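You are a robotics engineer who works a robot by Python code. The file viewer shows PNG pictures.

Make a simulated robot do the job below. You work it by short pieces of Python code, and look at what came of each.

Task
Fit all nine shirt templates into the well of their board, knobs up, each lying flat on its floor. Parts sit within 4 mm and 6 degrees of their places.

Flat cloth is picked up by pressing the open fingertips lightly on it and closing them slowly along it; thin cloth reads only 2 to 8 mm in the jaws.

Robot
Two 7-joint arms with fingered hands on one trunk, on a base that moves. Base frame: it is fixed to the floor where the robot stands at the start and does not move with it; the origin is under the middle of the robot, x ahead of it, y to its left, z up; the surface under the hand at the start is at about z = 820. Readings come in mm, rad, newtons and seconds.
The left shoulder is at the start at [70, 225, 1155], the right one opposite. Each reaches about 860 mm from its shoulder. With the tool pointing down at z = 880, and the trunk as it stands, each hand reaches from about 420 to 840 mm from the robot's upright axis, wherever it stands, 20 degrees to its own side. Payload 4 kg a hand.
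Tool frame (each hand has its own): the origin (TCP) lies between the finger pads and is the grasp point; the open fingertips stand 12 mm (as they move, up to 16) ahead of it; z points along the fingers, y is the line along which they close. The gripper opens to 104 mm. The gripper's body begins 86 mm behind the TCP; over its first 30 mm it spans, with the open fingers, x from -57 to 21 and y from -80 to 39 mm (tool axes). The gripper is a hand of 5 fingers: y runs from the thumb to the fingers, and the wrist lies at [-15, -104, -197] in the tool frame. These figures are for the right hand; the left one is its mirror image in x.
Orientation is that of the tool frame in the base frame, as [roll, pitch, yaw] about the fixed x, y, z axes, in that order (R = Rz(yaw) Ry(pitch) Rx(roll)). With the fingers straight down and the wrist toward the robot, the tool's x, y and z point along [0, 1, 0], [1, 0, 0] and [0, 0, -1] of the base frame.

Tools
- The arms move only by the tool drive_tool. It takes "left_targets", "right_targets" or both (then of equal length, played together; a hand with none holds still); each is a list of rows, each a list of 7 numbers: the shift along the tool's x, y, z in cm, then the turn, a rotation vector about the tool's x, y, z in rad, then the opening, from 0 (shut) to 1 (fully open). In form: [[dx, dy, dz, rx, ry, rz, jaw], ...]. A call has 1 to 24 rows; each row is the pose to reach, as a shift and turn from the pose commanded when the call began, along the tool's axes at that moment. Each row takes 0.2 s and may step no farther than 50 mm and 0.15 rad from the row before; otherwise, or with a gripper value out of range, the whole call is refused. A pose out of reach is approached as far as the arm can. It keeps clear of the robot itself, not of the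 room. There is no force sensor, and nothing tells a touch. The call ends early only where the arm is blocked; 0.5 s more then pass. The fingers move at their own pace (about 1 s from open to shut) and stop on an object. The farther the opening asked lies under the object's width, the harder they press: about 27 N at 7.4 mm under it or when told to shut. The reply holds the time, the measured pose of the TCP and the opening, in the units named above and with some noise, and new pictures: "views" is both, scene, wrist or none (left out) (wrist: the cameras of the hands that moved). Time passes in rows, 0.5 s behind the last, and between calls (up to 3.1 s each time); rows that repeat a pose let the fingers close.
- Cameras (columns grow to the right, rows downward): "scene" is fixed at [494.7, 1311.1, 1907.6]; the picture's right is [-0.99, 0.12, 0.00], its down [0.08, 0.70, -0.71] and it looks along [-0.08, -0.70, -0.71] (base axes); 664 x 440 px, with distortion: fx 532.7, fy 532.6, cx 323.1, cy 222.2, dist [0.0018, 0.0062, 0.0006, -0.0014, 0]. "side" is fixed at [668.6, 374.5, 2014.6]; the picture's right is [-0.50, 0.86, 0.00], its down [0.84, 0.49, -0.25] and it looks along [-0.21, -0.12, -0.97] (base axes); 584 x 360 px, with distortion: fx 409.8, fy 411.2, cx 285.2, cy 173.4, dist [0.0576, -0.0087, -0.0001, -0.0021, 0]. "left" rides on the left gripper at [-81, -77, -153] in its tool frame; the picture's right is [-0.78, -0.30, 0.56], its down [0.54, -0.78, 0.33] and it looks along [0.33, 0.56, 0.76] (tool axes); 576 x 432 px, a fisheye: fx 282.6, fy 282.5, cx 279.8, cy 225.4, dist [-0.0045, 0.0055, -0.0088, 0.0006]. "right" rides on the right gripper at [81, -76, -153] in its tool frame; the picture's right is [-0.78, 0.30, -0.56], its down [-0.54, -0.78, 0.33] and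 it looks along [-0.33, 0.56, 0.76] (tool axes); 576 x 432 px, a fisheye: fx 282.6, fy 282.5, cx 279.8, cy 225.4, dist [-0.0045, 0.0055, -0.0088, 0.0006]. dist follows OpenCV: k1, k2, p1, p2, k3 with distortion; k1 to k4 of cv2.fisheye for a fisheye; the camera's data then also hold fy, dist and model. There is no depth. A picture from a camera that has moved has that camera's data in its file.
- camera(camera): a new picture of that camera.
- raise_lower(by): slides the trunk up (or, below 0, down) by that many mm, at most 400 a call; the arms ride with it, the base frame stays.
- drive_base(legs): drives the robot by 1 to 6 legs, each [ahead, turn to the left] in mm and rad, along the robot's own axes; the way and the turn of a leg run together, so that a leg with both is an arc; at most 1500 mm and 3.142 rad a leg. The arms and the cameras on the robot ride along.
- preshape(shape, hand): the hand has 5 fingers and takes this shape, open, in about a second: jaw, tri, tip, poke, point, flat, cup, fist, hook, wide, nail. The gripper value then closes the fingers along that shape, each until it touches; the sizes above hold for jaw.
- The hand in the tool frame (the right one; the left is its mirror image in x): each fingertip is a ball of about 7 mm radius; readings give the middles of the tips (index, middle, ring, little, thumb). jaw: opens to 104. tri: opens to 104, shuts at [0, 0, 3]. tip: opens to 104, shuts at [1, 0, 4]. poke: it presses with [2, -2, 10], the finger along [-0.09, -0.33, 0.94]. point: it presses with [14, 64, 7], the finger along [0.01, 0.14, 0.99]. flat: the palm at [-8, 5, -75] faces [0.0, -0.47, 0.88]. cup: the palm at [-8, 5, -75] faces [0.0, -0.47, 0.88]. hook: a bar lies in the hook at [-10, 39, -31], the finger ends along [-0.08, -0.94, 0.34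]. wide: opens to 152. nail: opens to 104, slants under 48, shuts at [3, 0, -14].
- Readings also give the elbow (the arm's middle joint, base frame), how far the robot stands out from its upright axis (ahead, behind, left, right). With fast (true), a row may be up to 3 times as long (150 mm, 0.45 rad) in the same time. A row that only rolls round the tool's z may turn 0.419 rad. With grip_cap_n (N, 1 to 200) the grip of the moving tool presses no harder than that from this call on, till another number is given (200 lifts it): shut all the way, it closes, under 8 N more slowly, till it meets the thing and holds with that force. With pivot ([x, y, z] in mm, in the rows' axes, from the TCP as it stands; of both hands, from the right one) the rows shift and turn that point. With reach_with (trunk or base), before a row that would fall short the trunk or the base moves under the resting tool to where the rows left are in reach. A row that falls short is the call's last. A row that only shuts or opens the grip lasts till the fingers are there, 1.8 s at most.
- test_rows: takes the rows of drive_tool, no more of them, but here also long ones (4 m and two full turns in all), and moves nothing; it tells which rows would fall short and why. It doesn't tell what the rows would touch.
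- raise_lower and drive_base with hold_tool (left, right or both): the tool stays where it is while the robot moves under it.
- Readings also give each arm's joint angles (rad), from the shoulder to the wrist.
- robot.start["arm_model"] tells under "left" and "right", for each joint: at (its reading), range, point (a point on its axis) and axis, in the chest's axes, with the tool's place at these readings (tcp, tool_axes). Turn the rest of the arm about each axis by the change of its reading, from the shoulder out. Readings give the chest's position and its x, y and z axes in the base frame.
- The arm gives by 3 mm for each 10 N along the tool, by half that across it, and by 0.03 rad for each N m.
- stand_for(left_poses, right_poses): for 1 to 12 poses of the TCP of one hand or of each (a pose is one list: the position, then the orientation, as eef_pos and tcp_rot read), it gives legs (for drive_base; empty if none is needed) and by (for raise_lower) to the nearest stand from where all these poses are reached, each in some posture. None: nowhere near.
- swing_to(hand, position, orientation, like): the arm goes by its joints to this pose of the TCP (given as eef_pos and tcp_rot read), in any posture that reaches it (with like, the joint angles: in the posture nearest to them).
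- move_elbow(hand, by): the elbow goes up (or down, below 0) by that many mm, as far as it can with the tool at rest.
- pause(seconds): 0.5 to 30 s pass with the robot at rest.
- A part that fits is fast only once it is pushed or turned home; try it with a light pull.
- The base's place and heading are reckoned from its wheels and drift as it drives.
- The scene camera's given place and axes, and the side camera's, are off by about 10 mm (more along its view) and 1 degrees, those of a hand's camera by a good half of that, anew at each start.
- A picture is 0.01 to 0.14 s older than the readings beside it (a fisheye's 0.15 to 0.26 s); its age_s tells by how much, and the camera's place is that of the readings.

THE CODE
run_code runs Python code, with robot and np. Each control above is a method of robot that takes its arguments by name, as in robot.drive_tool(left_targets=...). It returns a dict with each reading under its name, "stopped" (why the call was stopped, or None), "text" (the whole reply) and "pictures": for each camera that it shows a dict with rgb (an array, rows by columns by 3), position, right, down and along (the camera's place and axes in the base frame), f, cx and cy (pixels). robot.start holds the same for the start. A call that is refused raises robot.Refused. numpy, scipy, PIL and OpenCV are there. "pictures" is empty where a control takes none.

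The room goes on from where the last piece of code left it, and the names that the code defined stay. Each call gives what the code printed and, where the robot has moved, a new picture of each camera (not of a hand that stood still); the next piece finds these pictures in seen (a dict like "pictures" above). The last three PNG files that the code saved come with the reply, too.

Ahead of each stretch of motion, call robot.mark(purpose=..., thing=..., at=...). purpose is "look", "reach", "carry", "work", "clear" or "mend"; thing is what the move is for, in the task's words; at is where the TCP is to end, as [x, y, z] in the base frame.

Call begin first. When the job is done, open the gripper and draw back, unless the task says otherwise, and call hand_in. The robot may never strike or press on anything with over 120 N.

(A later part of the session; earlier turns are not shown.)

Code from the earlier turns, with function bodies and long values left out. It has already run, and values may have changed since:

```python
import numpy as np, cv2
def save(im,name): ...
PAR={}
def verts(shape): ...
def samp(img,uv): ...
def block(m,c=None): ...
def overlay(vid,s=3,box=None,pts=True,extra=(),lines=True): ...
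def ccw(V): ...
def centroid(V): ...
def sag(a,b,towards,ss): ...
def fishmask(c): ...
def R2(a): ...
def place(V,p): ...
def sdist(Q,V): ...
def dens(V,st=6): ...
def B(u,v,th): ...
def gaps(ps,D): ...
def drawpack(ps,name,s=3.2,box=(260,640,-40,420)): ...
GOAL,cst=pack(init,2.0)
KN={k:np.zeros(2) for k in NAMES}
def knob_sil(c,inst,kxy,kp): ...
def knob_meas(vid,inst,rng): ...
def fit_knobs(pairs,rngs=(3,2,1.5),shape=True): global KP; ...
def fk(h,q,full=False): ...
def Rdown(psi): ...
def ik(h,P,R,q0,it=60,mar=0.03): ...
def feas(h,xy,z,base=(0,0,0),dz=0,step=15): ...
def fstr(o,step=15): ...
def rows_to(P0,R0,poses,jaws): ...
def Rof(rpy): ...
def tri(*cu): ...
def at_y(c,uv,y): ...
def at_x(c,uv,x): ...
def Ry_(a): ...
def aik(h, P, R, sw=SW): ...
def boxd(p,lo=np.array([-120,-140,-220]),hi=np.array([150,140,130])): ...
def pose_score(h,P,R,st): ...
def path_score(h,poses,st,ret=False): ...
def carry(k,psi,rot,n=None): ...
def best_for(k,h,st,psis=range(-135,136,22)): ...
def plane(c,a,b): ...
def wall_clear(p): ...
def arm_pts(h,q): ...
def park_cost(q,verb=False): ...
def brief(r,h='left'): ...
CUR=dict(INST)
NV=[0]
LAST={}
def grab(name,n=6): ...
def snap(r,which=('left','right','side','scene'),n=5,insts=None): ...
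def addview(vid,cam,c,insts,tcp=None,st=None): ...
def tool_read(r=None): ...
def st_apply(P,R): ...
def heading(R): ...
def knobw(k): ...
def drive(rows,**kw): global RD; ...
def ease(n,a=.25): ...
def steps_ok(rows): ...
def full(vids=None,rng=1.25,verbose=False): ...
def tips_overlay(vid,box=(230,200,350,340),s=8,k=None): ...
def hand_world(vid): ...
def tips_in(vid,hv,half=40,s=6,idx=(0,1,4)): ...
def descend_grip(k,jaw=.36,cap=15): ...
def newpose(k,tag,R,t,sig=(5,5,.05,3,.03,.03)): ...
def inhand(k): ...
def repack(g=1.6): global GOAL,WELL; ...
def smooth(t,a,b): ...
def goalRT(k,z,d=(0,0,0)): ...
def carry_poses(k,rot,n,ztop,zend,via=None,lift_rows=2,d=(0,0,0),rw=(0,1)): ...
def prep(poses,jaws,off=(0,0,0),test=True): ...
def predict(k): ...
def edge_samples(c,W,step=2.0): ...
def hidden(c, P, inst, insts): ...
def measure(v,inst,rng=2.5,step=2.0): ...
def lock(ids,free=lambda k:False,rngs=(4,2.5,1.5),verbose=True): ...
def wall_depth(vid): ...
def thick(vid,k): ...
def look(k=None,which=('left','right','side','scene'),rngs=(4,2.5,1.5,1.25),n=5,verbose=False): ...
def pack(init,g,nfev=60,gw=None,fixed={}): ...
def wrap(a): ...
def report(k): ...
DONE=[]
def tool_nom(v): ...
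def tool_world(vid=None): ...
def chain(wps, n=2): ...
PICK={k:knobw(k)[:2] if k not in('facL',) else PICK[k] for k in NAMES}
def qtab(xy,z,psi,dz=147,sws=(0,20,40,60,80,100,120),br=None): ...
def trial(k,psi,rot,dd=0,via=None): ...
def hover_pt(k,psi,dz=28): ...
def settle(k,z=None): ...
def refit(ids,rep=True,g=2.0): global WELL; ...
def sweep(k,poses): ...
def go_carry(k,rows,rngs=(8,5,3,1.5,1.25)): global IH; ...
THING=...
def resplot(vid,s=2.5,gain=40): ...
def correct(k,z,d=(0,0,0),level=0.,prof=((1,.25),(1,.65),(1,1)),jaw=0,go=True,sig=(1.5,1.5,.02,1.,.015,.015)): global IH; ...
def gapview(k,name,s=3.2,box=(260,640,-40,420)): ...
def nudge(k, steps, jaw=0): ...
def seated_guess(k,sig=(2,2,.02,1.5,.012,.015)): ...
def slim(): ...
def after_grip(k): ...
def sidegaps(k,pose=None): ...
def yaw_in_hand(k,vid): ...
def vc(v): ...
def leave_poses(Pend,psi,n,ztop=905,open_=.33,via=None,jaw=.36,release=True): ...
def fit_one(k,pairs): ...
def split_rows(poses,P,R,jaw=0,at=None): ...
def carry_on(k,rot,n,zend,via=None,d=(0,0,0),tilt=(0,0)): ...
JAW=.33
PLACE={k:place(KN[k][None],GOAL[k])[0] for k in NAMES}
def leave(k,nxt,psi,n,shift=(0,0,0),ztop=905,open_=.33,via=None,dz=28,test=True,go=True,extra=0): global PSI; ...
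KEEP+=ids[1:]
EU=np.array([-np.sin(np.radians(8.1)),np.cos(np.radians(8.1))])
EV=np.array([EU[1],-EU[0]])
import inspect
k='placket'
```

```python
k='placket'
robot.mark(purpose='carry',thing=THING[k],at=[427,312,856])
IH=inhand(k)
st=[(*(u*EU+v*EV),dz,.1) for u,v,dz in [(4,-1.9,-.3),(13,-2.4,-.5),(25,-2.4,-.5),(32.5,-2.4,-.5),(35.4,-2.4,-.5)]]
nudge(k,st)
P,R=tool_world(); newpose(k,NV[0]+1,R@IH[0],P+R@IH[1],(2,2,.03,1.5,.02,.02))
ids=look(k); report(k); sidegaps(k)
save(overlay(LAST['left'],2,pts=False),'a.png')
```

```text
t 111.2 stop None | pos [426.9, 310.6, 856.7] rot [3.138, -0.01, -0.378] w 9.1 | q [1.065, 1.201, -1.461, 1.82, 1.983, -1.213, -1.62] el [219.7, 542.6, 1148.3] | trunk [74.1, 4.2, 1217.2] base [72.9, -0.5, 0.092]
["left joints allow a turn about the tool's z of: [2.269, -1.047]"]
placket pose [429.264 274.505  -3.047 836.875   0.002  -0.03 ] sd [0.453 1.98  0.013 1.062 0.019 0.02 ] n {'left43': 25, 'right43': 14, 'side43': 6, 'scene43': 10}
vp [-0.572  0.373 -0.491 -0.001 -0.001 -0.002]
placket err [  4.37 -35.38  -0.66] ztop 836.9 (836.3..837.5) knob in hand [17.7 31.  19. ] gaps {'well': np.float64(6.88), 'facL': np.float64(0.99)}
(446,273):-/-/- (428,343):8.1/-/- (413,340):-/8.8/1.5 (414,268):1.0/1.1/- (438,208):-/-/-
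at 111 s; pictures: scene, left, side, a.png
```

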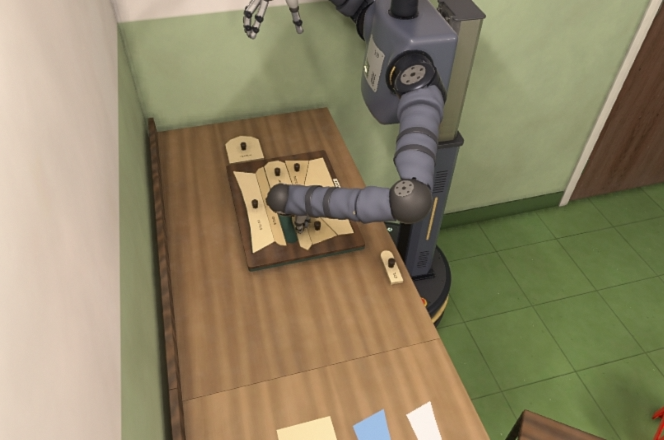

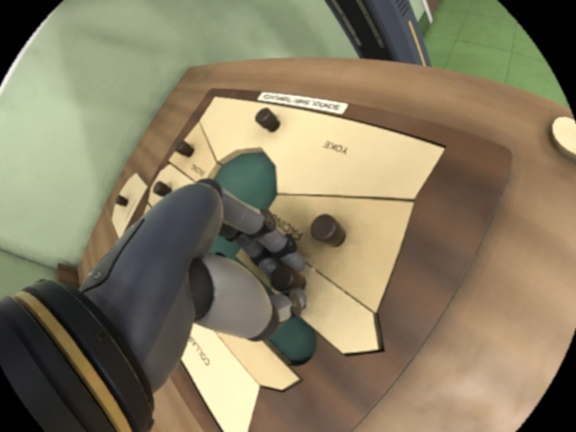

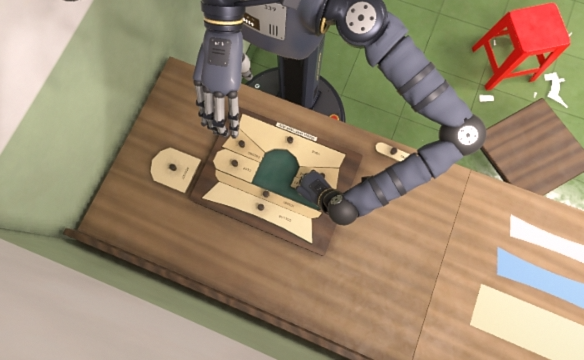

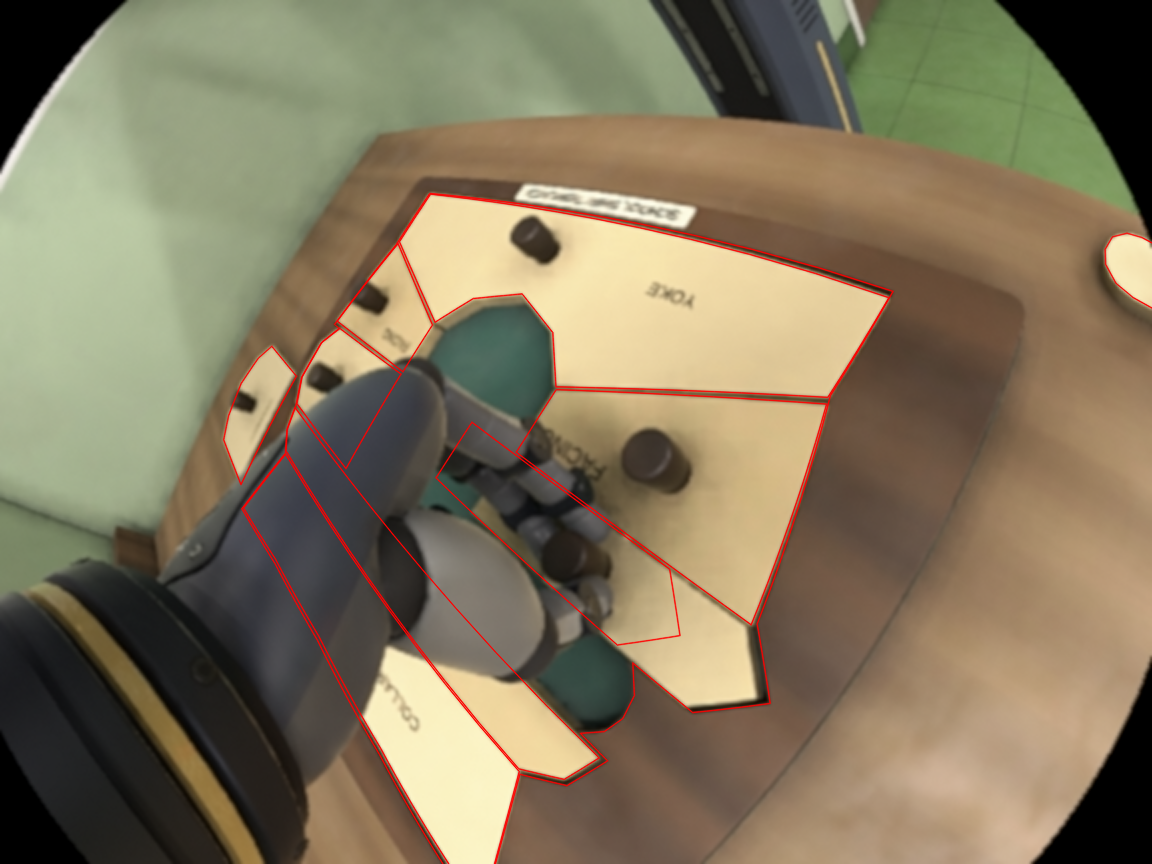

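```python
k='placket'
seated_guess(k,(3,3,.03,1.5,.015,.02))
ids=look(k); report(k); sidegaps(k)
save(overlay(LAST['left'],4,box=(200,200,420,400),pts=False),'a.png')
```

```text
placket pose [425.551 307.38   -3.054 836.251  -0.007  -0.005] sd [0.204 0.204 0.002 0.682 0.006 0.017] n {'left44': 100, 'right44': 28, 'side44': 5, 'scene44': 19}
vp [-0.646  0.355 -0.491 -0.001 -0.001 -0.002]
placket err [ 0.66 -2.5  -1.07] ztop 836.3 (835.7..836.8) knob in hand [ 2.1  1.7 19.4] gaps {'well': np.float64(0.2), 'facL': np.float64(1.13)}
(442,305):-/-/0.3 (425,376):0.7/2.2/2.3 (409,373):2.9/4.3/2.3 (410,301):1.8/1.5/1.1 (434,240):3.5/-/-
at 111 s; pictures: a.png
```

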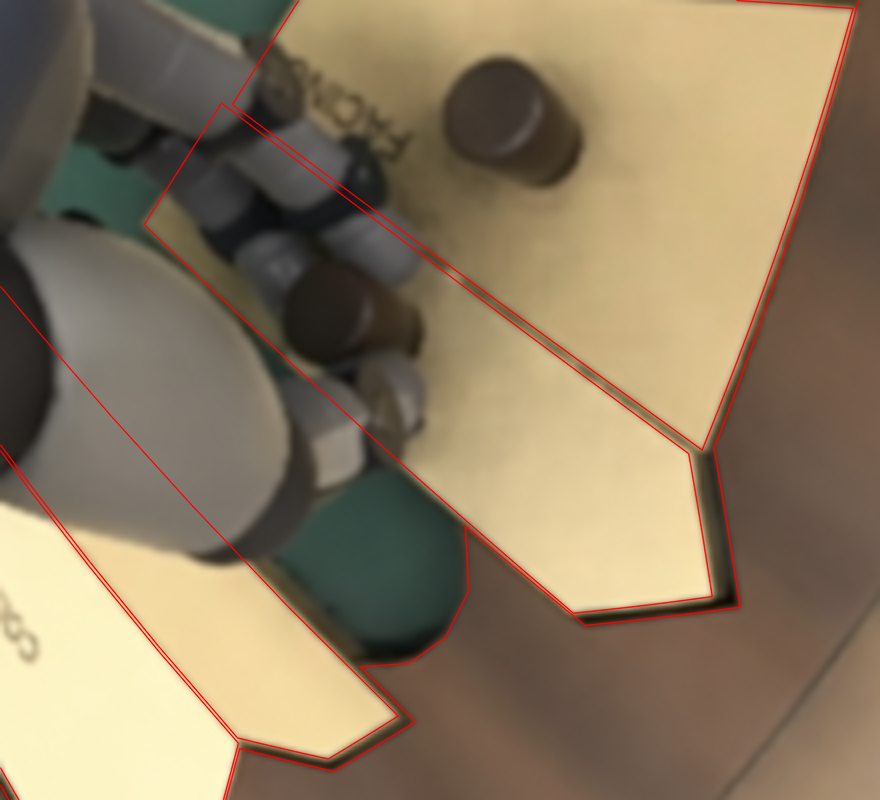

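```python
k='placket'
nudge(k,[(*(2.2*EU-.2*EV),0,.5),(*(3.3*EU-.3*EV),0,.7)])
seated_guess(k,(3,3,.03,1.5,.015,.02))
ids=look(k); report(k); sidegaps(k)
save(overlay(LAST['left'],4,box=(200,200,420,400),pts=False),'a.png')
```

```text
t 111.7 stop None | pos [425.4, 313.5, 856.5] rot [3.135, -0.007, -0.369] w 9.1 | q [1.061, 1.206, -1.459, 1.817, 1.988, -1.211, -1.625] el [214.5, 544.4, 1149.6] | trunk [74.0, 4.2, 1217.2] base [72.9, -0.5, 0.092]
["left joints allow a turn about the tool's z of: [2.269, -1.047]"]
placket pose [424.782 310.351  -3.05  836.687  -0.005  -0.011] sd [0.174 0.169 0.002 0.564 0.006 0.016] n {'left45': 99, 'right45': 26, 'side45': 7, 'scene45': 19}
vp [-0.101 -0.542  0.095  0.001 -0.001  0.001]
placket err [-0.11  0.47 -0.89] ztop 836.7 (836.1..837.3) knob in hand [ 2.2  1.9 19.4] gaps {'well': np.float64(0.46), 'facL': np.float64(0.94)}
(441,308):-/-/0.8 (424,379):0.5/0.5/0.6 (408,376):1.3/1.8/1.9 (409,304):1.2/1.1/0.9 (433,243):1.9/-/-
at 112 s; pictures: scene, side, a.png
```

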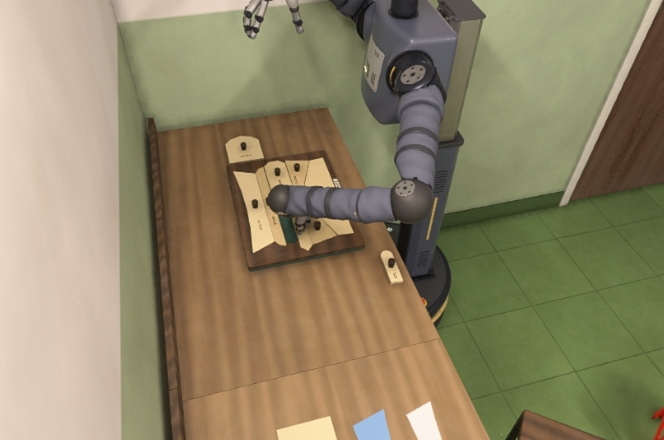

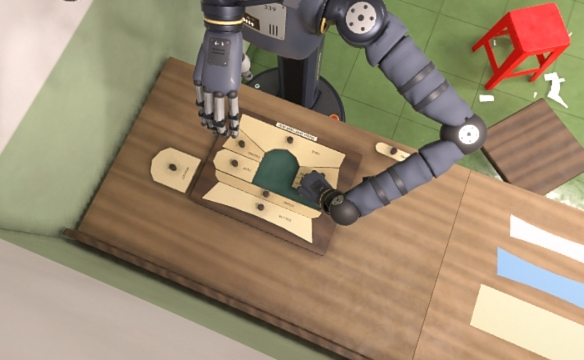

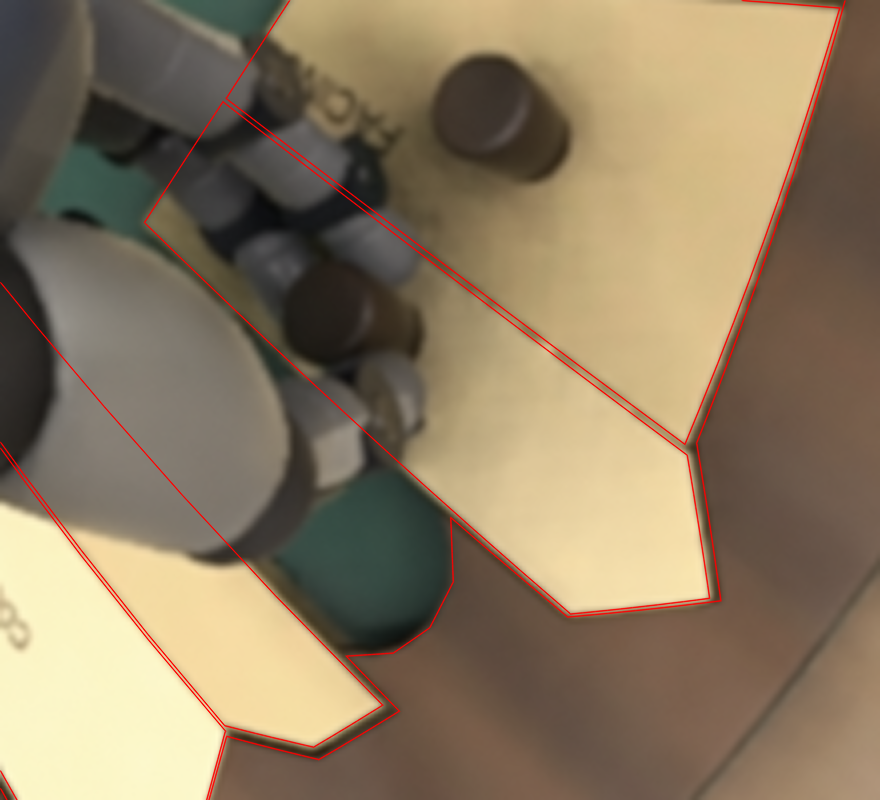

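```python
print(PICK['tab'],PLACE['tab'],np.degrees(wrap(GOAL['tab'][2]-PAR[CUR['tab'][1]][2])),verts('tab'))
print(PICK['pocket'],PLACE['pocket'],np.degrees(wrap(GOAL['pocket'][2]-PAR[CUR['pocket'][1]][2])),verts('pocket'))
for dd in (0,-100,-190):
  for psi in (30,45,60,75):
    print(dd,psi,trial('tab',psi,-177,dd))
save(overlay(LAST['right'],2,pts=False),'a.png')
```

```text
[202.424 453.008] [460.311 300.443] -177.4464675452908 [[-20.803  49.65 ]
 [-11.883 -41.393]
 [ -9.403 -48.377]
 [ -3.052 -54.043]
 [  5.41  -55.346]
 [ 12.51  -53.116]
 [ 18.441 -46.449]
 [ 19.956 -37.83 ]
 [ 10.937  52.819]]
[575.574 -86.955] [431.252 184.956] -90.30331502683825 [[-63.137  52.745]
 [-49.068 -47.034]
 [-25.656 -65.241]
 [  9.927 -72.173]
 [ 42.861 -55.229]
 [ 59.485 -31.472]
 [ 45.59   68.4  ]]
0 30 left hand would fall short: row 5, 7, 8 (row 5: joint 4 at its end ; short by 32.0 mm and 0.314 rad; )
0 45 left hand would fall short: row 4, 5, 6, 7, 8 (row 4: joint 4 at its end ; short by 9.0 mm and 0.087 rad; )
0 60 left hand would fall short: row 4, 5, 6, 7, 8, 9 (row 4: joint 4 at its end ; short by 33.0 mm and 0.384 rad; )
0 75 left hand would fall short: row 4, 5, 6, 7, 8, 9, 10 (row 4: joint 4 at its end ; short by 11.0 mm and 0.122 rad; )
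-100 30 every row is in reach
-100 45 every row is in reach
-100 60 every row is in reach
-100 75 left hand would fall short: row 6, 7, 8, 9 (row 6: joint 3, 5 at its end ; short by 5.0 mm and 0.314 rad; )
-190 30 every row is in reach
-190 45 every row is in reach
-190 60 every row is in reach
-190 75 left hand would fall short: row 6, 7, 8, 9 (row 6: joint 3, 5 at its end ; short by 3.0 mm and 0.297 rad; )
at 112 s; pictures: scene, side, a.png
```

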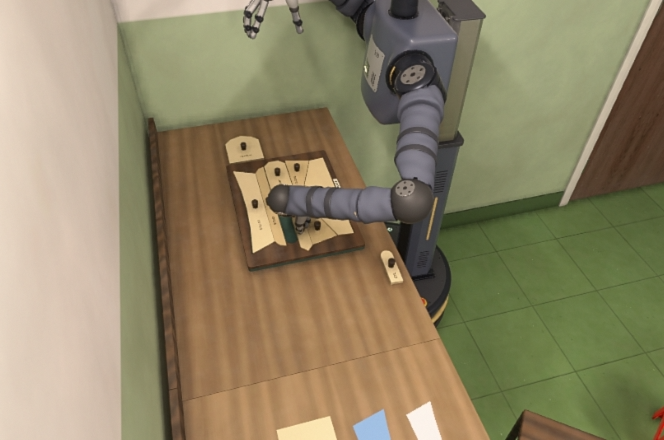

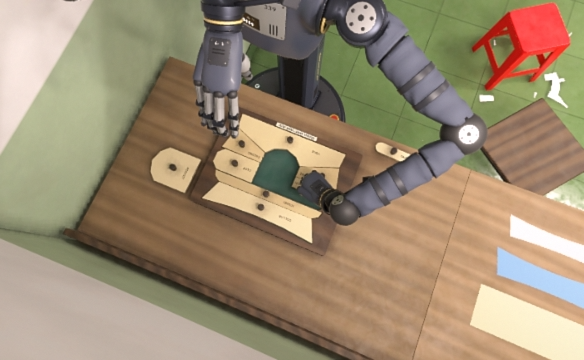

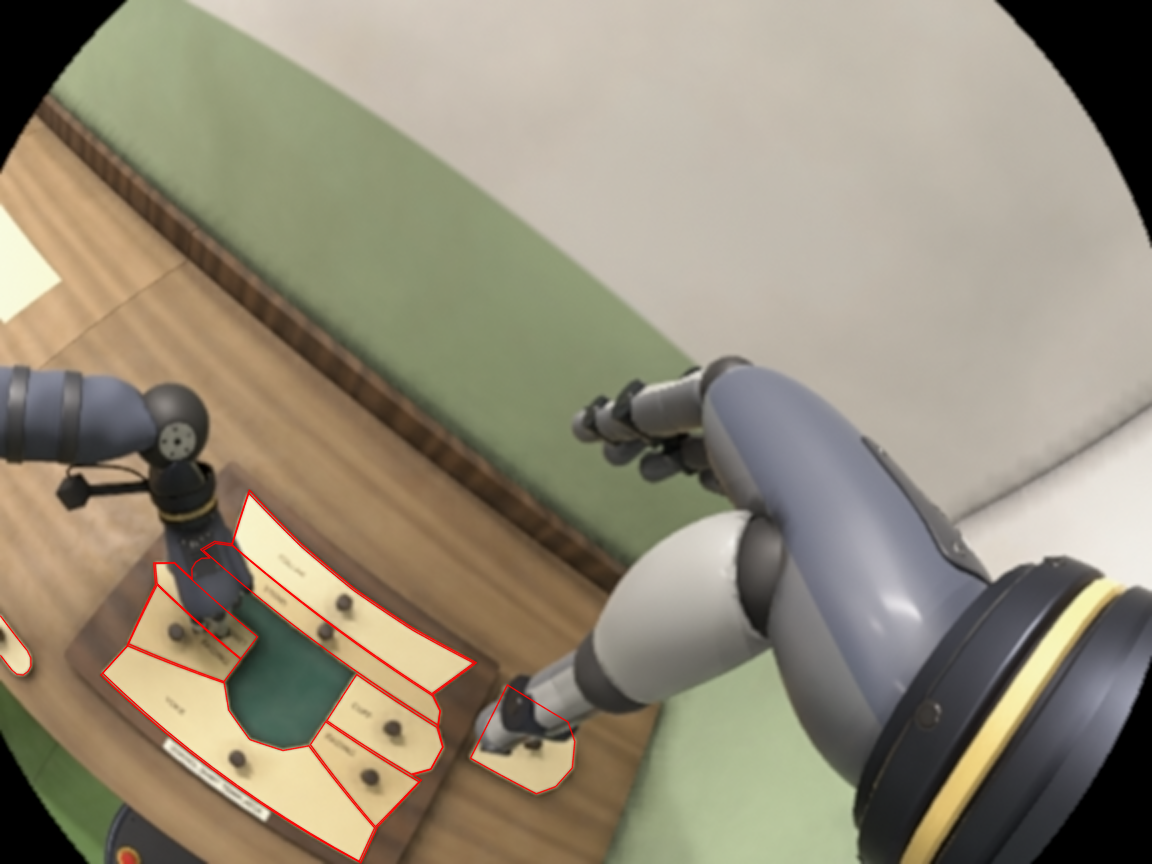

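```python
for dd in (-100,-140,-190):
  for psi in (60,66):
    print(dd,'tab',psi,trial('tab',psi,-177,dd))
  for psi in (0,-20,-40,-60):
    print(dd,'pocket',psi,trial('pocket',psi,-90,dd))
```

```text
-100 tab 60 every row is in reach
-100 tab 66 every row is in reach
-100 pocket 0 every row is in reach
-100 pocket -20 every row is in reach
-100 pocket -40 every row is in reach
-100 pocket -60 every row is in reach
-140 tab 60 every row is in reach
-140 tab 66 every row is in reach
-140 pocket 0 every row is in reach
-140 pocket -20 every row is in reach
-140 pocket -40 every row is in reach
-140 pocket -60 every row is in reach
-190 tab 60 every row is in reach
-190 tab 66 every row is in reach
-190 pocket 0 every row is in reach
-190 pocket -20 every row is in reach
-190 pocket -40 every row is in reach
-190 pocket -60 every row is in reach
at 112 s; pictures: scene, side
```

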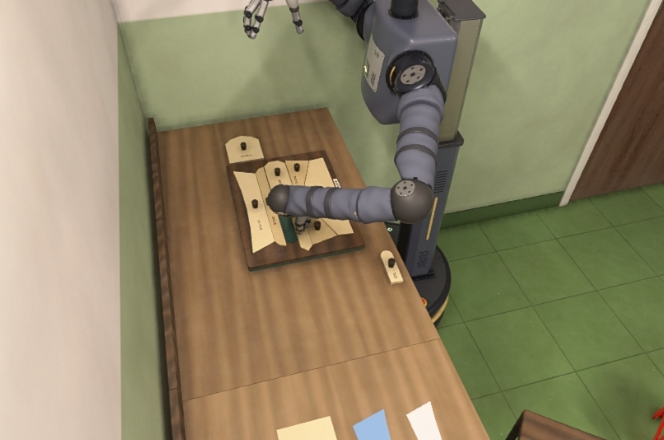

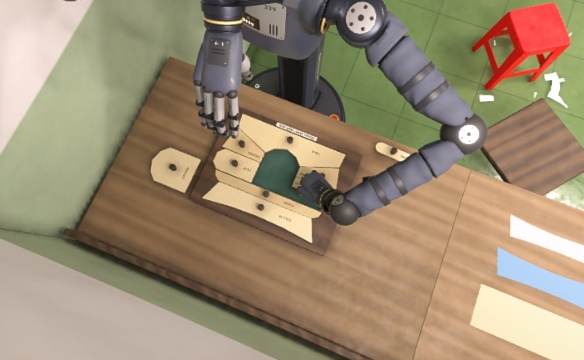

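```python
k='placket'
robot.mark(purpose='clear',thing=THING[k],at=[425,313,986])
drive([[0,0,0,0,0,0,.33]])
RD=robot.raise_lower(by=130); brief(RD)
settle(k)
ids=look(k); report(k); sidegaps(k)
save(overlay(LAST['left'],2,pts=False),'a.png')
print(tool_world()[0])
```

```text
t 113.2 stop None | pos [426.5, 314.2, 856.0] rot [3.139, -0.009, -0.37] w 34.5 | q [1.061, 1.206, -1.461, 1.815, 1.986, -1.211, -1.625] el [214.5, 544.4, 1149.6] | trunk [74.3, 4.4, 1217.2] base [72.9, -0.5, 0.092]
["left joints allow a turn about the tool's z of: [2.269, -1.047]"]
t 115.3 stop None | pos [425.6, 315.6, 985.0] rot [3.139, -0.008, -0.36] w 34.5 | q [1.073, 1.211, -1.47, 1.82, 1.991, -1.206, -1.62] el [215.1, 547.6, 1283.0] | trunk [74.4, 2.8, 1342.8] base [72.9, -0.5, 0.092]
placket pose [424.906 311.739  -3.035   0.     -0.     -0.   ] sd [0.112 0.198 0.002 0.001 0.    0.   ] n {'left46': 112, 'right46': 30, 'side46': 21, 'scene46': 34}
vp [-0.99   0.194 -1.038  0.001  0.001 -0.   ]
placket err [ 0.01  1.86 -0.03] ztop 0.0 (836.5..836.5) knob in hand [  0.9   2.3 147.3] gaps {'well': np.float64(-0.21), 'facL': np.float64(0.64)}
(441,310):-/-/1.3 (423,380):-0.2/0.0/0.3 (408,377):0.2/0.5/0.7 (410,305):0.7/1.4/2.2 (434,245):3.2/-/-
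[424.028 314.183 983.818]
at 115 s; pictures: scene, right, left, side, a.png
```

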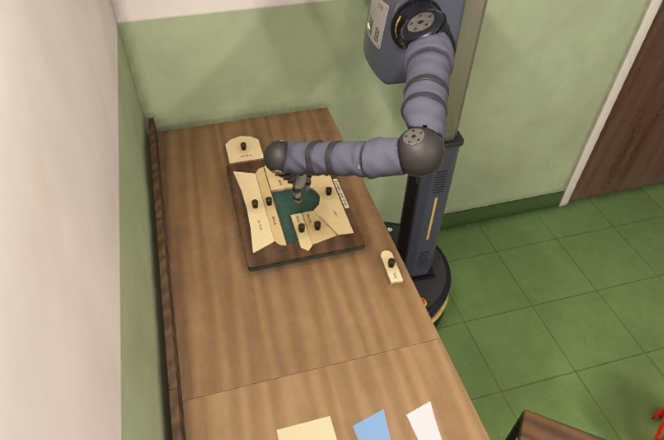

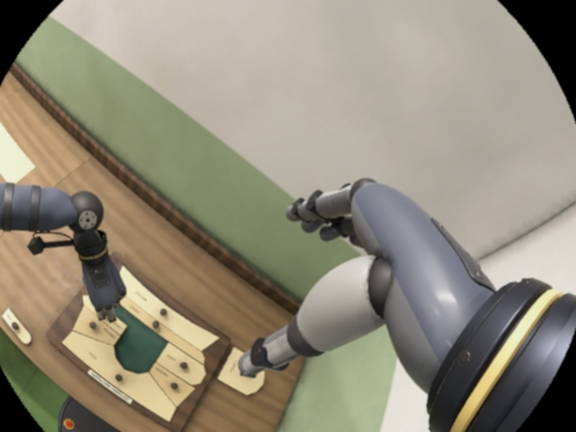

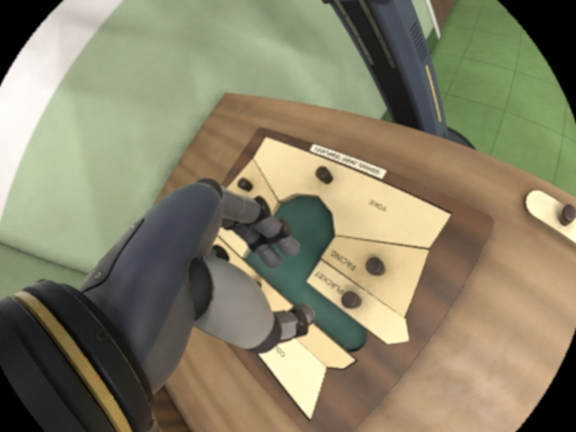

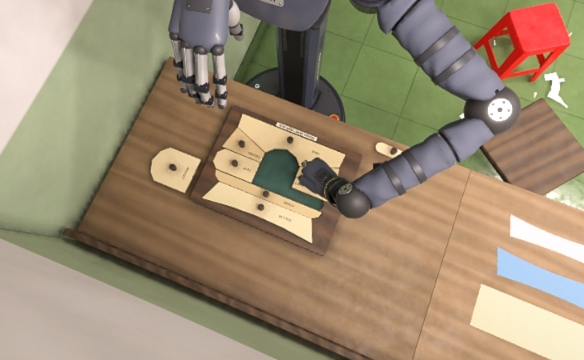

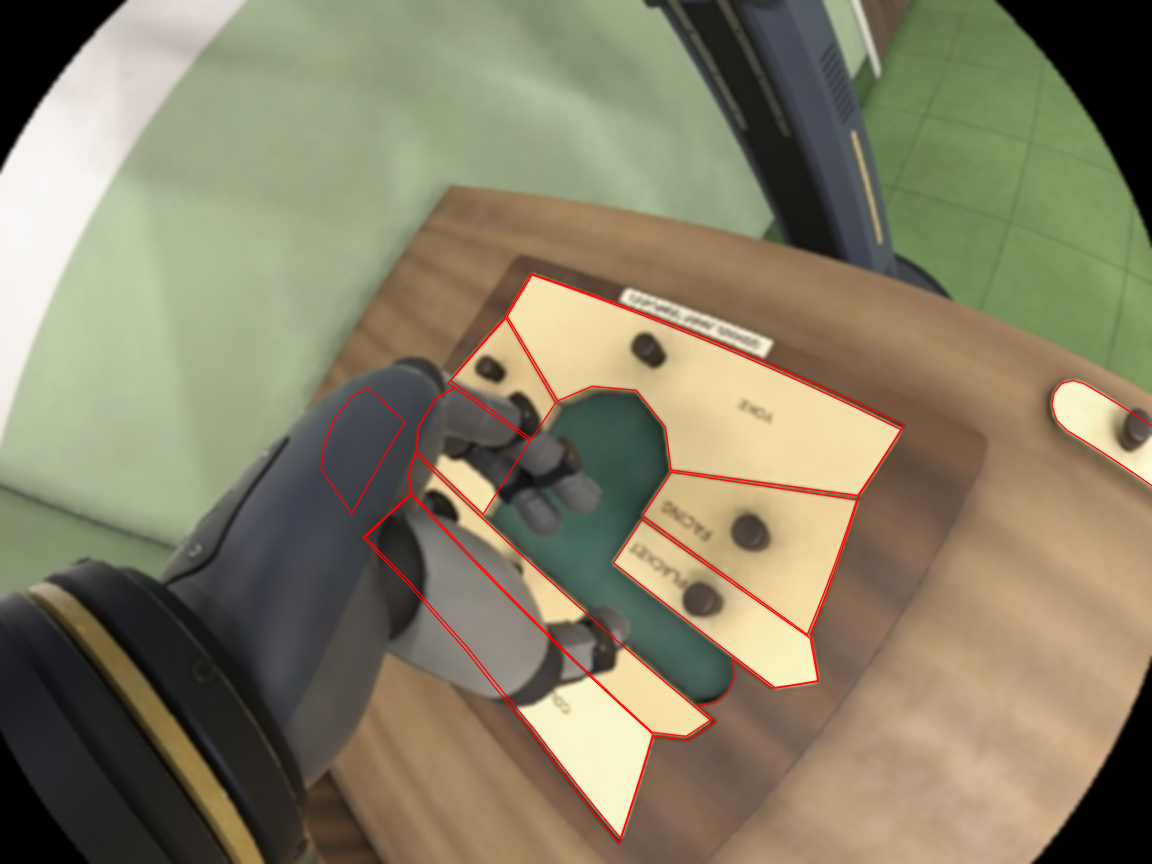

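```python
KEEP.append(LAST['left']) if isinstance(KEEP,list) else KEEP.add(LAST['left'])
k='tab'; psi=64
P,R=tool_world(); h0=heading(R); Pe=hover_pt(k,psi,32); print(P,h0,Pe)
n=24; ps=[]
for i,s in enumerate(ease(n,.12)):
    u=(i+1)/n
    ps.append((np.r_[P[:2]+(Pe[:2]-P[:2])*s,P[2]+(Pe[2]-P[2])*smooth(u,.15,1)],Rdown(np.radians(h0+(psi-h0)*s))))
rows=prep(ps,JAW)
```

```text
[424.028 314.183 983.818] -110.71045856049379 [202.316 452.519 877.892]
24 (np.float64(14.2), np.float64(0.139))
every row is in reach
at 115 s; pictures: scene, side
```

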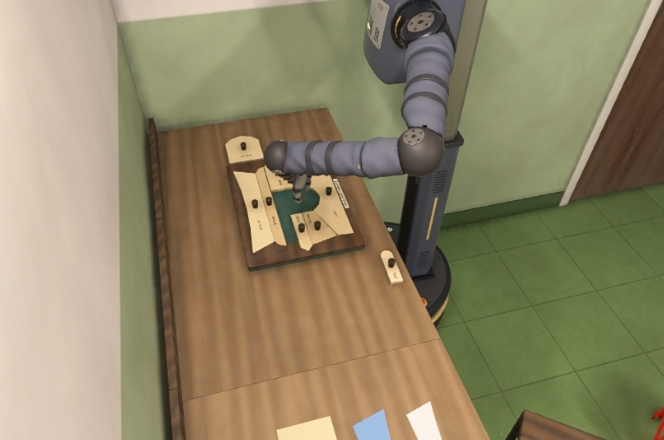

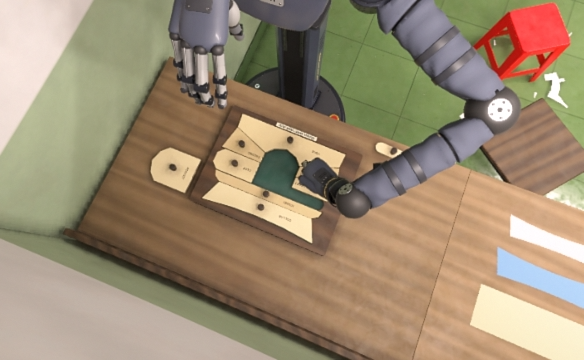

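```python
robot.mark(purpose='reach',thing=THING['tab'],at=hover_pt('tab',64,0).round().tolist())
drive(rows); PSI=64
print(CUR['tab'],PAR[CUR['tab'][1]])
ids=look('tab',rngs=(8,5,3,1.5,1.25),verbose=True); print(inhand('tab')[2])
save(overlay(LAST['left'],2,pts=False),'a.png')
```

```text
t 120.7 stop None | pos [205.4, 453.3, 881.4] rot [3.14, 0.001, 2.686] w 34.5 | q [1.073, 1.525, -2.538, 2.311, -0.215, -1.335, 2.714] el [107.2, 561.2, 1314.5] | trunk [75.2, 5.0, 1341.2] base [72.9, -0.4, 0.092]
["left joints allow a turn about the tool's z of: [1.571, -0.524]"]
('tab', 'p0_tab', 'zt') [201.985 454.866  -0.005  -0.     -0.      0.   ]
left47 302 mad 0.171 out 0.20
right47 628 mad 0.210 out 0.21
side47 629 mad 0.218 out 0.07
scene47 478 mad 0.363 out 0.09
tab pose [202.111 455.48   -0.004  -0.     -0.     -0.   ] sd [0.152 0.236 0.004 0.001 0.    0.   ] n {'left47': 70, 'right47': 20, 'side47': 29, 'scene47': 26}
vp [-0.384  0.407 -0.392  0.     0.    -0.004]
[ 0.379  0.416 55.287]
at 121 s; pictures: scene, left, side, a.png
```

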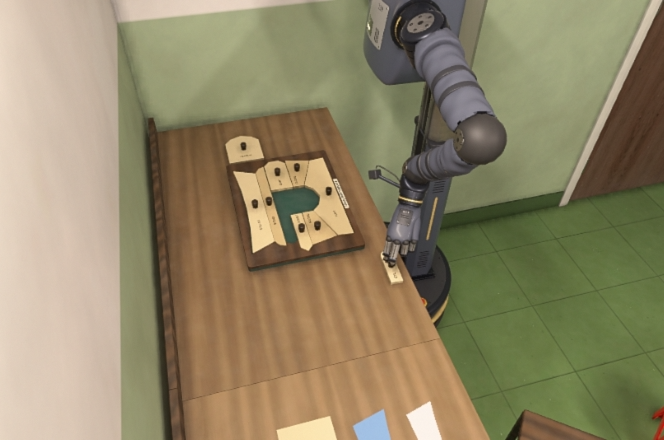

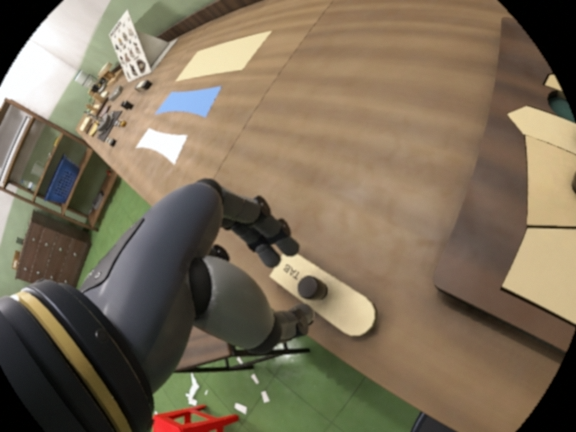

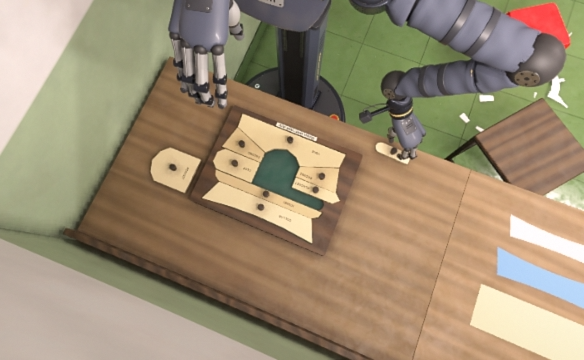

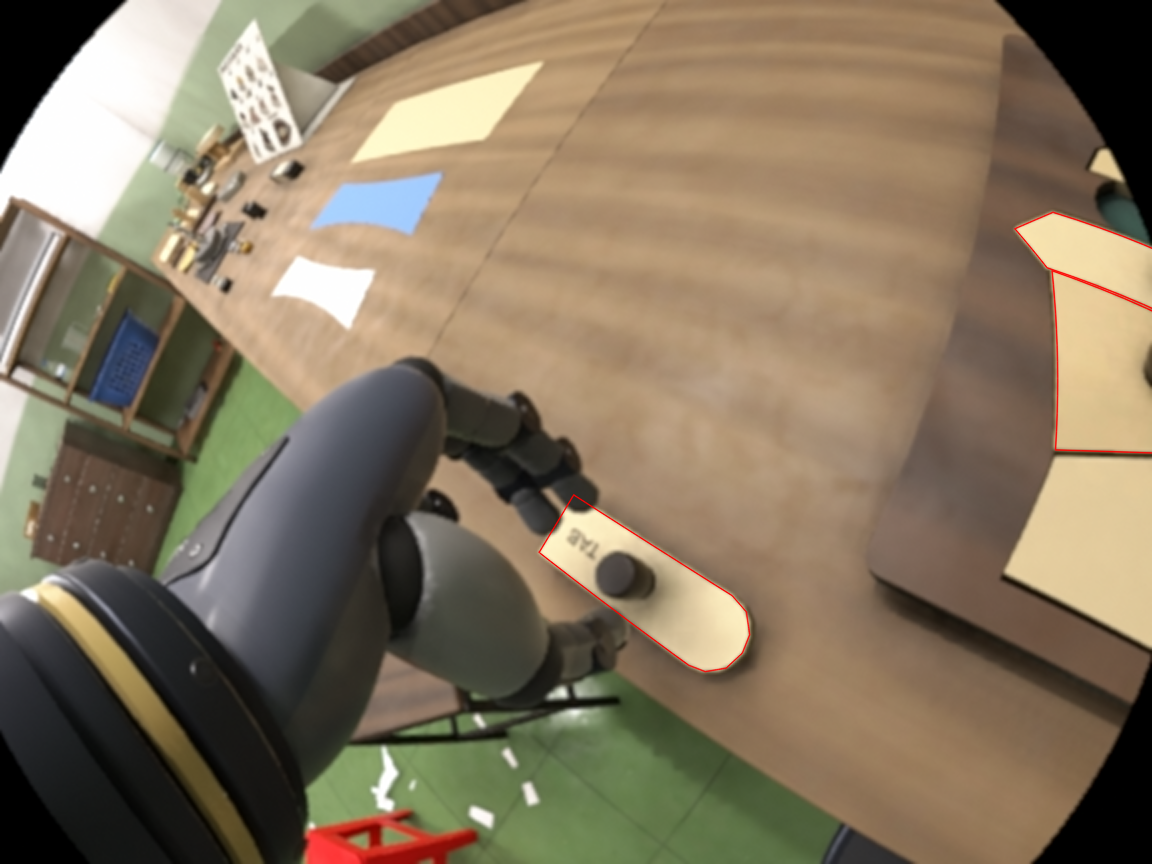

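```python
k='tab'; print(KN[k])
fit_one(k,[(v,CUR[k]) for v in ('left47','left46')])
print(inhand(k)[2])
P,R=tool_world()
print(chain([(np.r_[PICK[k],845],64),(np.r_[PICK[k],895],64),(np.r_[PLACE[k],895],64-177.5),(np.r_[PLACE[k],858],64-177.5)]))
for u,v in [(0,0),(-5,0),(-10,0),(-20,0),(-40,0),(-60,0),(-80,-2),(-100,-8)]:
    d=np.r_[u*EU+v*EV,0]; print(u,v,end=' '); sidegaps(k,GOAL[k]+d)
```

```text
[ 0.378 -1.808]
tab knob [ 0.146 -1.261]
[ 0.827  0.806 55.288]
every row is in reach
0 0 (477,295):2.5/2.3/2.1 (470,344):2.2/3.0/2.0 (465,350):1.9/1.7/1.5 (457,353):1.4/1.5/1.4 (450,353):1.3/1.4/1.5 (443,348):1.6/1.6/1.7 (440,340):1.8/2.9/1.8 (446,291):1.7/1.7/1.8 (468,248):3.3/-/3.5
-5 0 (478,290):2.5/2.3/2.1 (470,339):2.2/3.0/3.8 (466,345):4.1/5.2/5.0 (458,348):5.2/6.3/6.3 (450,348):6.2/6.3/5.4 (444,343):5.3/5.4/4.3 (441,335):4.0/2.9/1.8 (446,286):1.7/1.8/4.5 (469,243):7.4/-/3.5
-10 0 (479,285):2.5/2.3/2.1 (471,334):2.2/3.0/3.8 (466,340):4.1/6.8/8.6 (459,343):8.7/-/- (451,343):-/-/- (445,338):-/7.4/4.3 (441,330):4.0/2.9/1.8 (447,281):1.7/1.8/- (469,238):-/-/3.5
-20 0 (480,275):2.5/2.3/2.2 (473,324):2.2/3.0/3.8 (468,330):4.1/6.8/- (460,334):-/-/- (453,333):-/-/- (446,328):-/7.4/4.3 (443,320):4.0/2.9/1.8 (449,271):1.8/1.8/- (471,228):-/-/3.5
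-40 0 (483,256):2.5/2.4/2.2 (475,304):2.2/3.0/3.9 (471,311):4.1/6.8/- (463,314):-/-/- (455,313):-/-/- (449,308):-/7.5/4.4 (446,300):4.1/3.0/1.9 (451,251):1.8/1.8/- (473,208):-/-/3.5
-60 0 (486,236):2.5/2.4/2.2 (478,285):2.2/3.0/3.9 (473,291):4.1/6.8/- (466,294):-/-/- (458,293):-/-/- (452,288):-/7.5/4.4 (448,281):4.2/3.1/1.9 (454,231):1.9/-/- (476,188):-/-/3.5
-80 -2 (487,216):4.6/4.4/4.2 (479,265):4.2/5.1/5.9 (474,271):6.1/8.8/- (467,274):-/-/- (459,273):-/-/- (453,268):8.6/5.6/2.5 (449,261):2.2/1.1/0.0 (455,211):-0.1/-/- (477,168):-/-/5.5
-100 -8 (484,195):-/-/- (476,244):-/-/- (471,250):-/-/- (464,253):-/-/- (456,252):-/6.5/3.1 (450,248):2.7/-0.4/2.2 (446,240):2.6/6.6/- (452,191):-/-/- (474,148):-/-/-
at 121 s; pictures: scene, side
```

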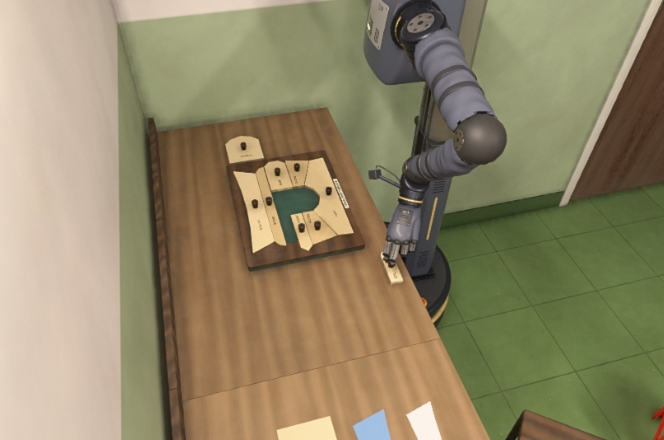

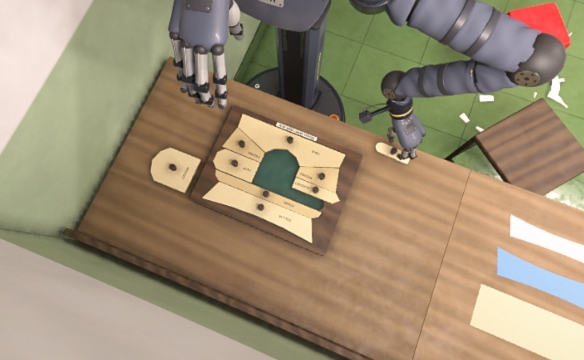

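```python
k='tab'
robot.mark(purpose='reach',thing=THING[k],at=hover_pt(k,64,0).round().tolist())
descend_grip(k,jaw=.33,cap=18)
ids=after_grip(k)
save(overlay(LAST['left'],4,box=(200,200,420,400),pts=False),'a.png')
```

```text
descend [ 0.631  0.357 33.787] [ 0.002 -0.     0.   ]
t 122.9 stop None | pos [203.5, 455.3, 848.9] rot [3.14, -0.001, 2.686] w 11.7 | q [0.939, 1.403, -2.464, 2.204, -0.208, -1.337, 2.822] el [141.6, 560.0, 1288.3] | trunk [74.0, 3.8, 1339.7] base [72.9, -0.4, 0.092]
["left joints allow a turn about the tool's z of: [1.571, -0.524]"]
tab pose [201.093 454.665  -0.011 824.425  -0.001  -0.   ] sd [0.186 0.233 0.003 0.368 0.003 0.004] n {'left48': 75, 'right48': 14, 'side48': 20, 'scene48': 24}
vp [-0.212  0.219 -0.854  0.001  0.    -0.003]
[202.111 455.48   -0.004  -0.     -0.     -0.   ] [ 0.035 -1.728 22.486] [[-9.3, 10.9, 3.7], [9.5, 11.2, 3.9], [0.6, -17.0, 3.6]]
at 123 s; pictures: scene, left, side, a.png
```

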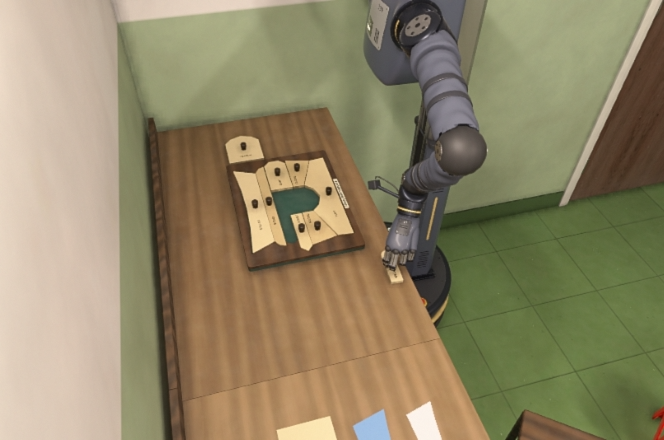

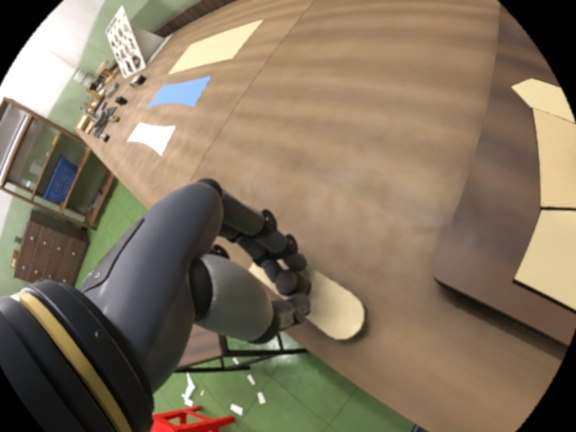

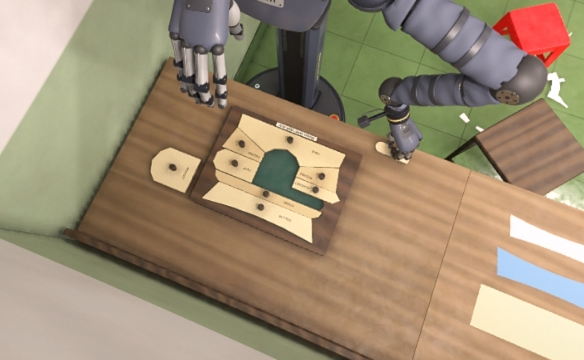

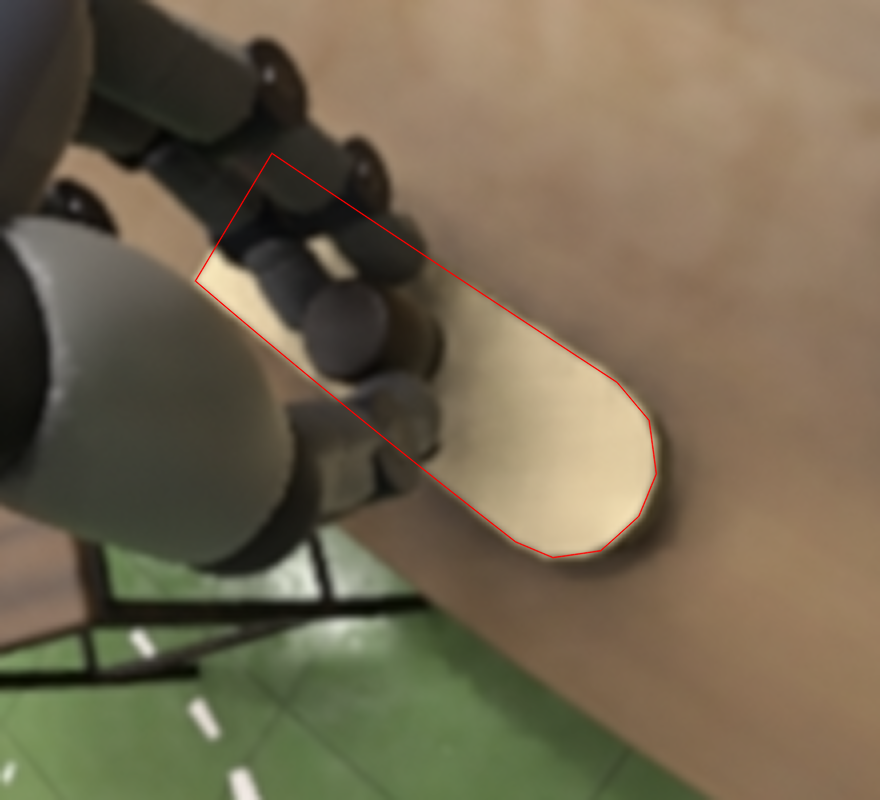

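```python
k='tab'; IH=inhand(k); y0=yaw_in_hand(k,LAST['left'])
robot.mark(purpose='carry',thing=THING[k],at=np.r_[PLACE[k],858].round().tolist())
nudge(k,[(0,0,8,0),(2,-1,30,-2),(8,-4,54,-8)])
P,R=st_apply(*tool_read()); newpose(k,NV[0]+1,R@IH[0],P+R@IH[1],(5,5,.05,3,.03,.03)); ids=look(k,rngs=(8,5,3,1.5,1.25))
print(IH[2],inhand(k)[2],y0,yaw_in_hand(k,LAST['left']),np.array(RD['left_fingertips'])[[0,1,4]].tolist())
save(overlay(LAST['left'],4,box=(200,200,420,400),pts=False),'a.png')
```

```text
t 124.0 stop None | pos [213.0, 450.3, 899.9] rot [3.141, -0.004, 2.542] w 9.6 | q [1.004, 1.632, -2.424, 2.353, -0.295, -1.248, 2.532] el [81.6, 560.7, 1336.3] | trunk [75.1, 4.8, 1344.4] base [72.9, -0.5, 0.092]
["left joints allow a turn about the tool's z of: [1.222, -0.698]"]
tab pose [210.186 452.637  -0.251 874.582  -0.009   0.013] sd [0.276 0.308 0.007 1.06  0.02  0.02 ] n {'left49': 52, 'right49': 14, 'side49': 24, 'scene49': 23}
vp [-1.95  -0.898 -0.944  0.     0.001  0.001]
[ 0.035 -1.728 22.486] [ 0.342  0.175 23.649] (np.float64(154.42), array([0.003, 0.002])) (np.float64(160.28), array([-0.001,  0.016])) [[-9.5, 10.7, 4.2], [9.8, 10.2, 2.8], [0.1, -14.8, 2.9]]
at 124 s; pictures: scene, left, side, a.png
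```

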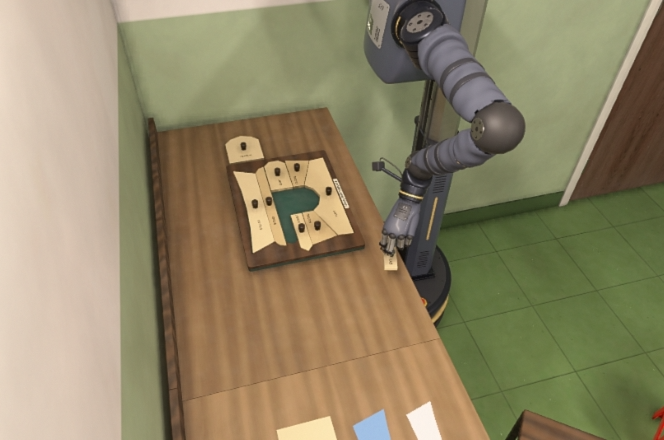

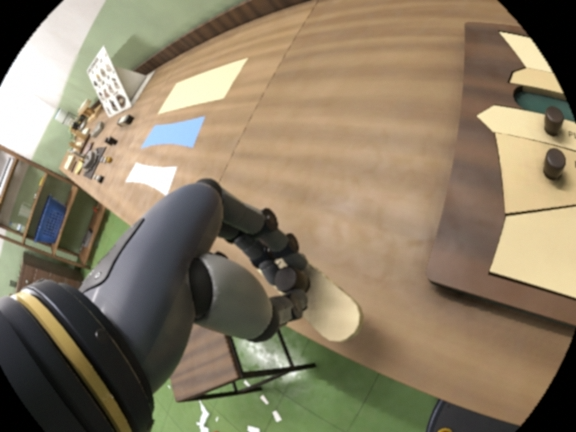

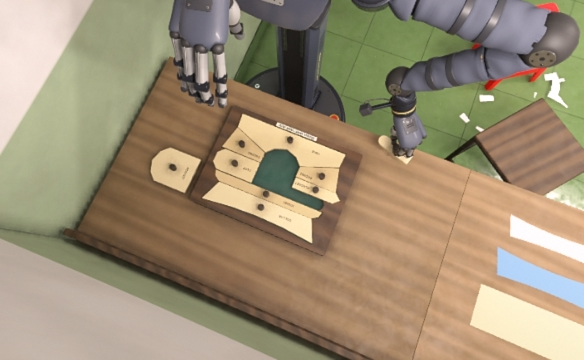

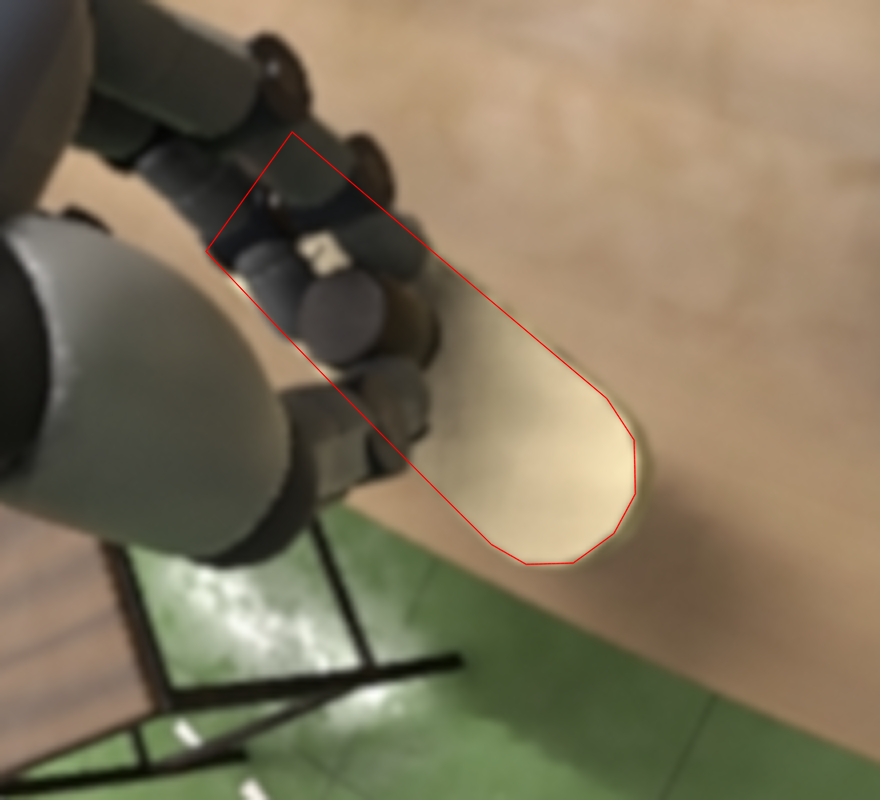

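```python
k='tab'
p=PAR[CUR[k][1]]; p[4:]=0; p[3]=875.7
d=np.r_[-10*EU+.2*EV,0]
ps=carry_on(k,-163,23,851,via=(400,400),d=d)
ps=[(P+[0,0,7*min(1,(i+1)/4)*min(1,(22-i)/4)],R) for i,(P,R) in enumerate(ps)]
print(sweep(k,ps)); rows=prep(ps,0); print(heading(ps[-1][1]),[p[0].round(0).tolist() for p in ps[-6:]])
```

```text
{'placket': (3.0, 21), 'facL': (27.6, 16), 'stand': (40.3, 22)}
23 (np.float64(17.7), np.float64(0.136))
every row is in reach
-107.43428942307551 [[434.0, 330.0, 905.0], [442.0, 321.0, 905.0], [449.0, 311.0, 902.0], [456.0, 301.0, 896.0], [460.0, 294.0, 885.0], [462.0, 290.0, 874.0]]
at 124 s; pictures: scene, side
```

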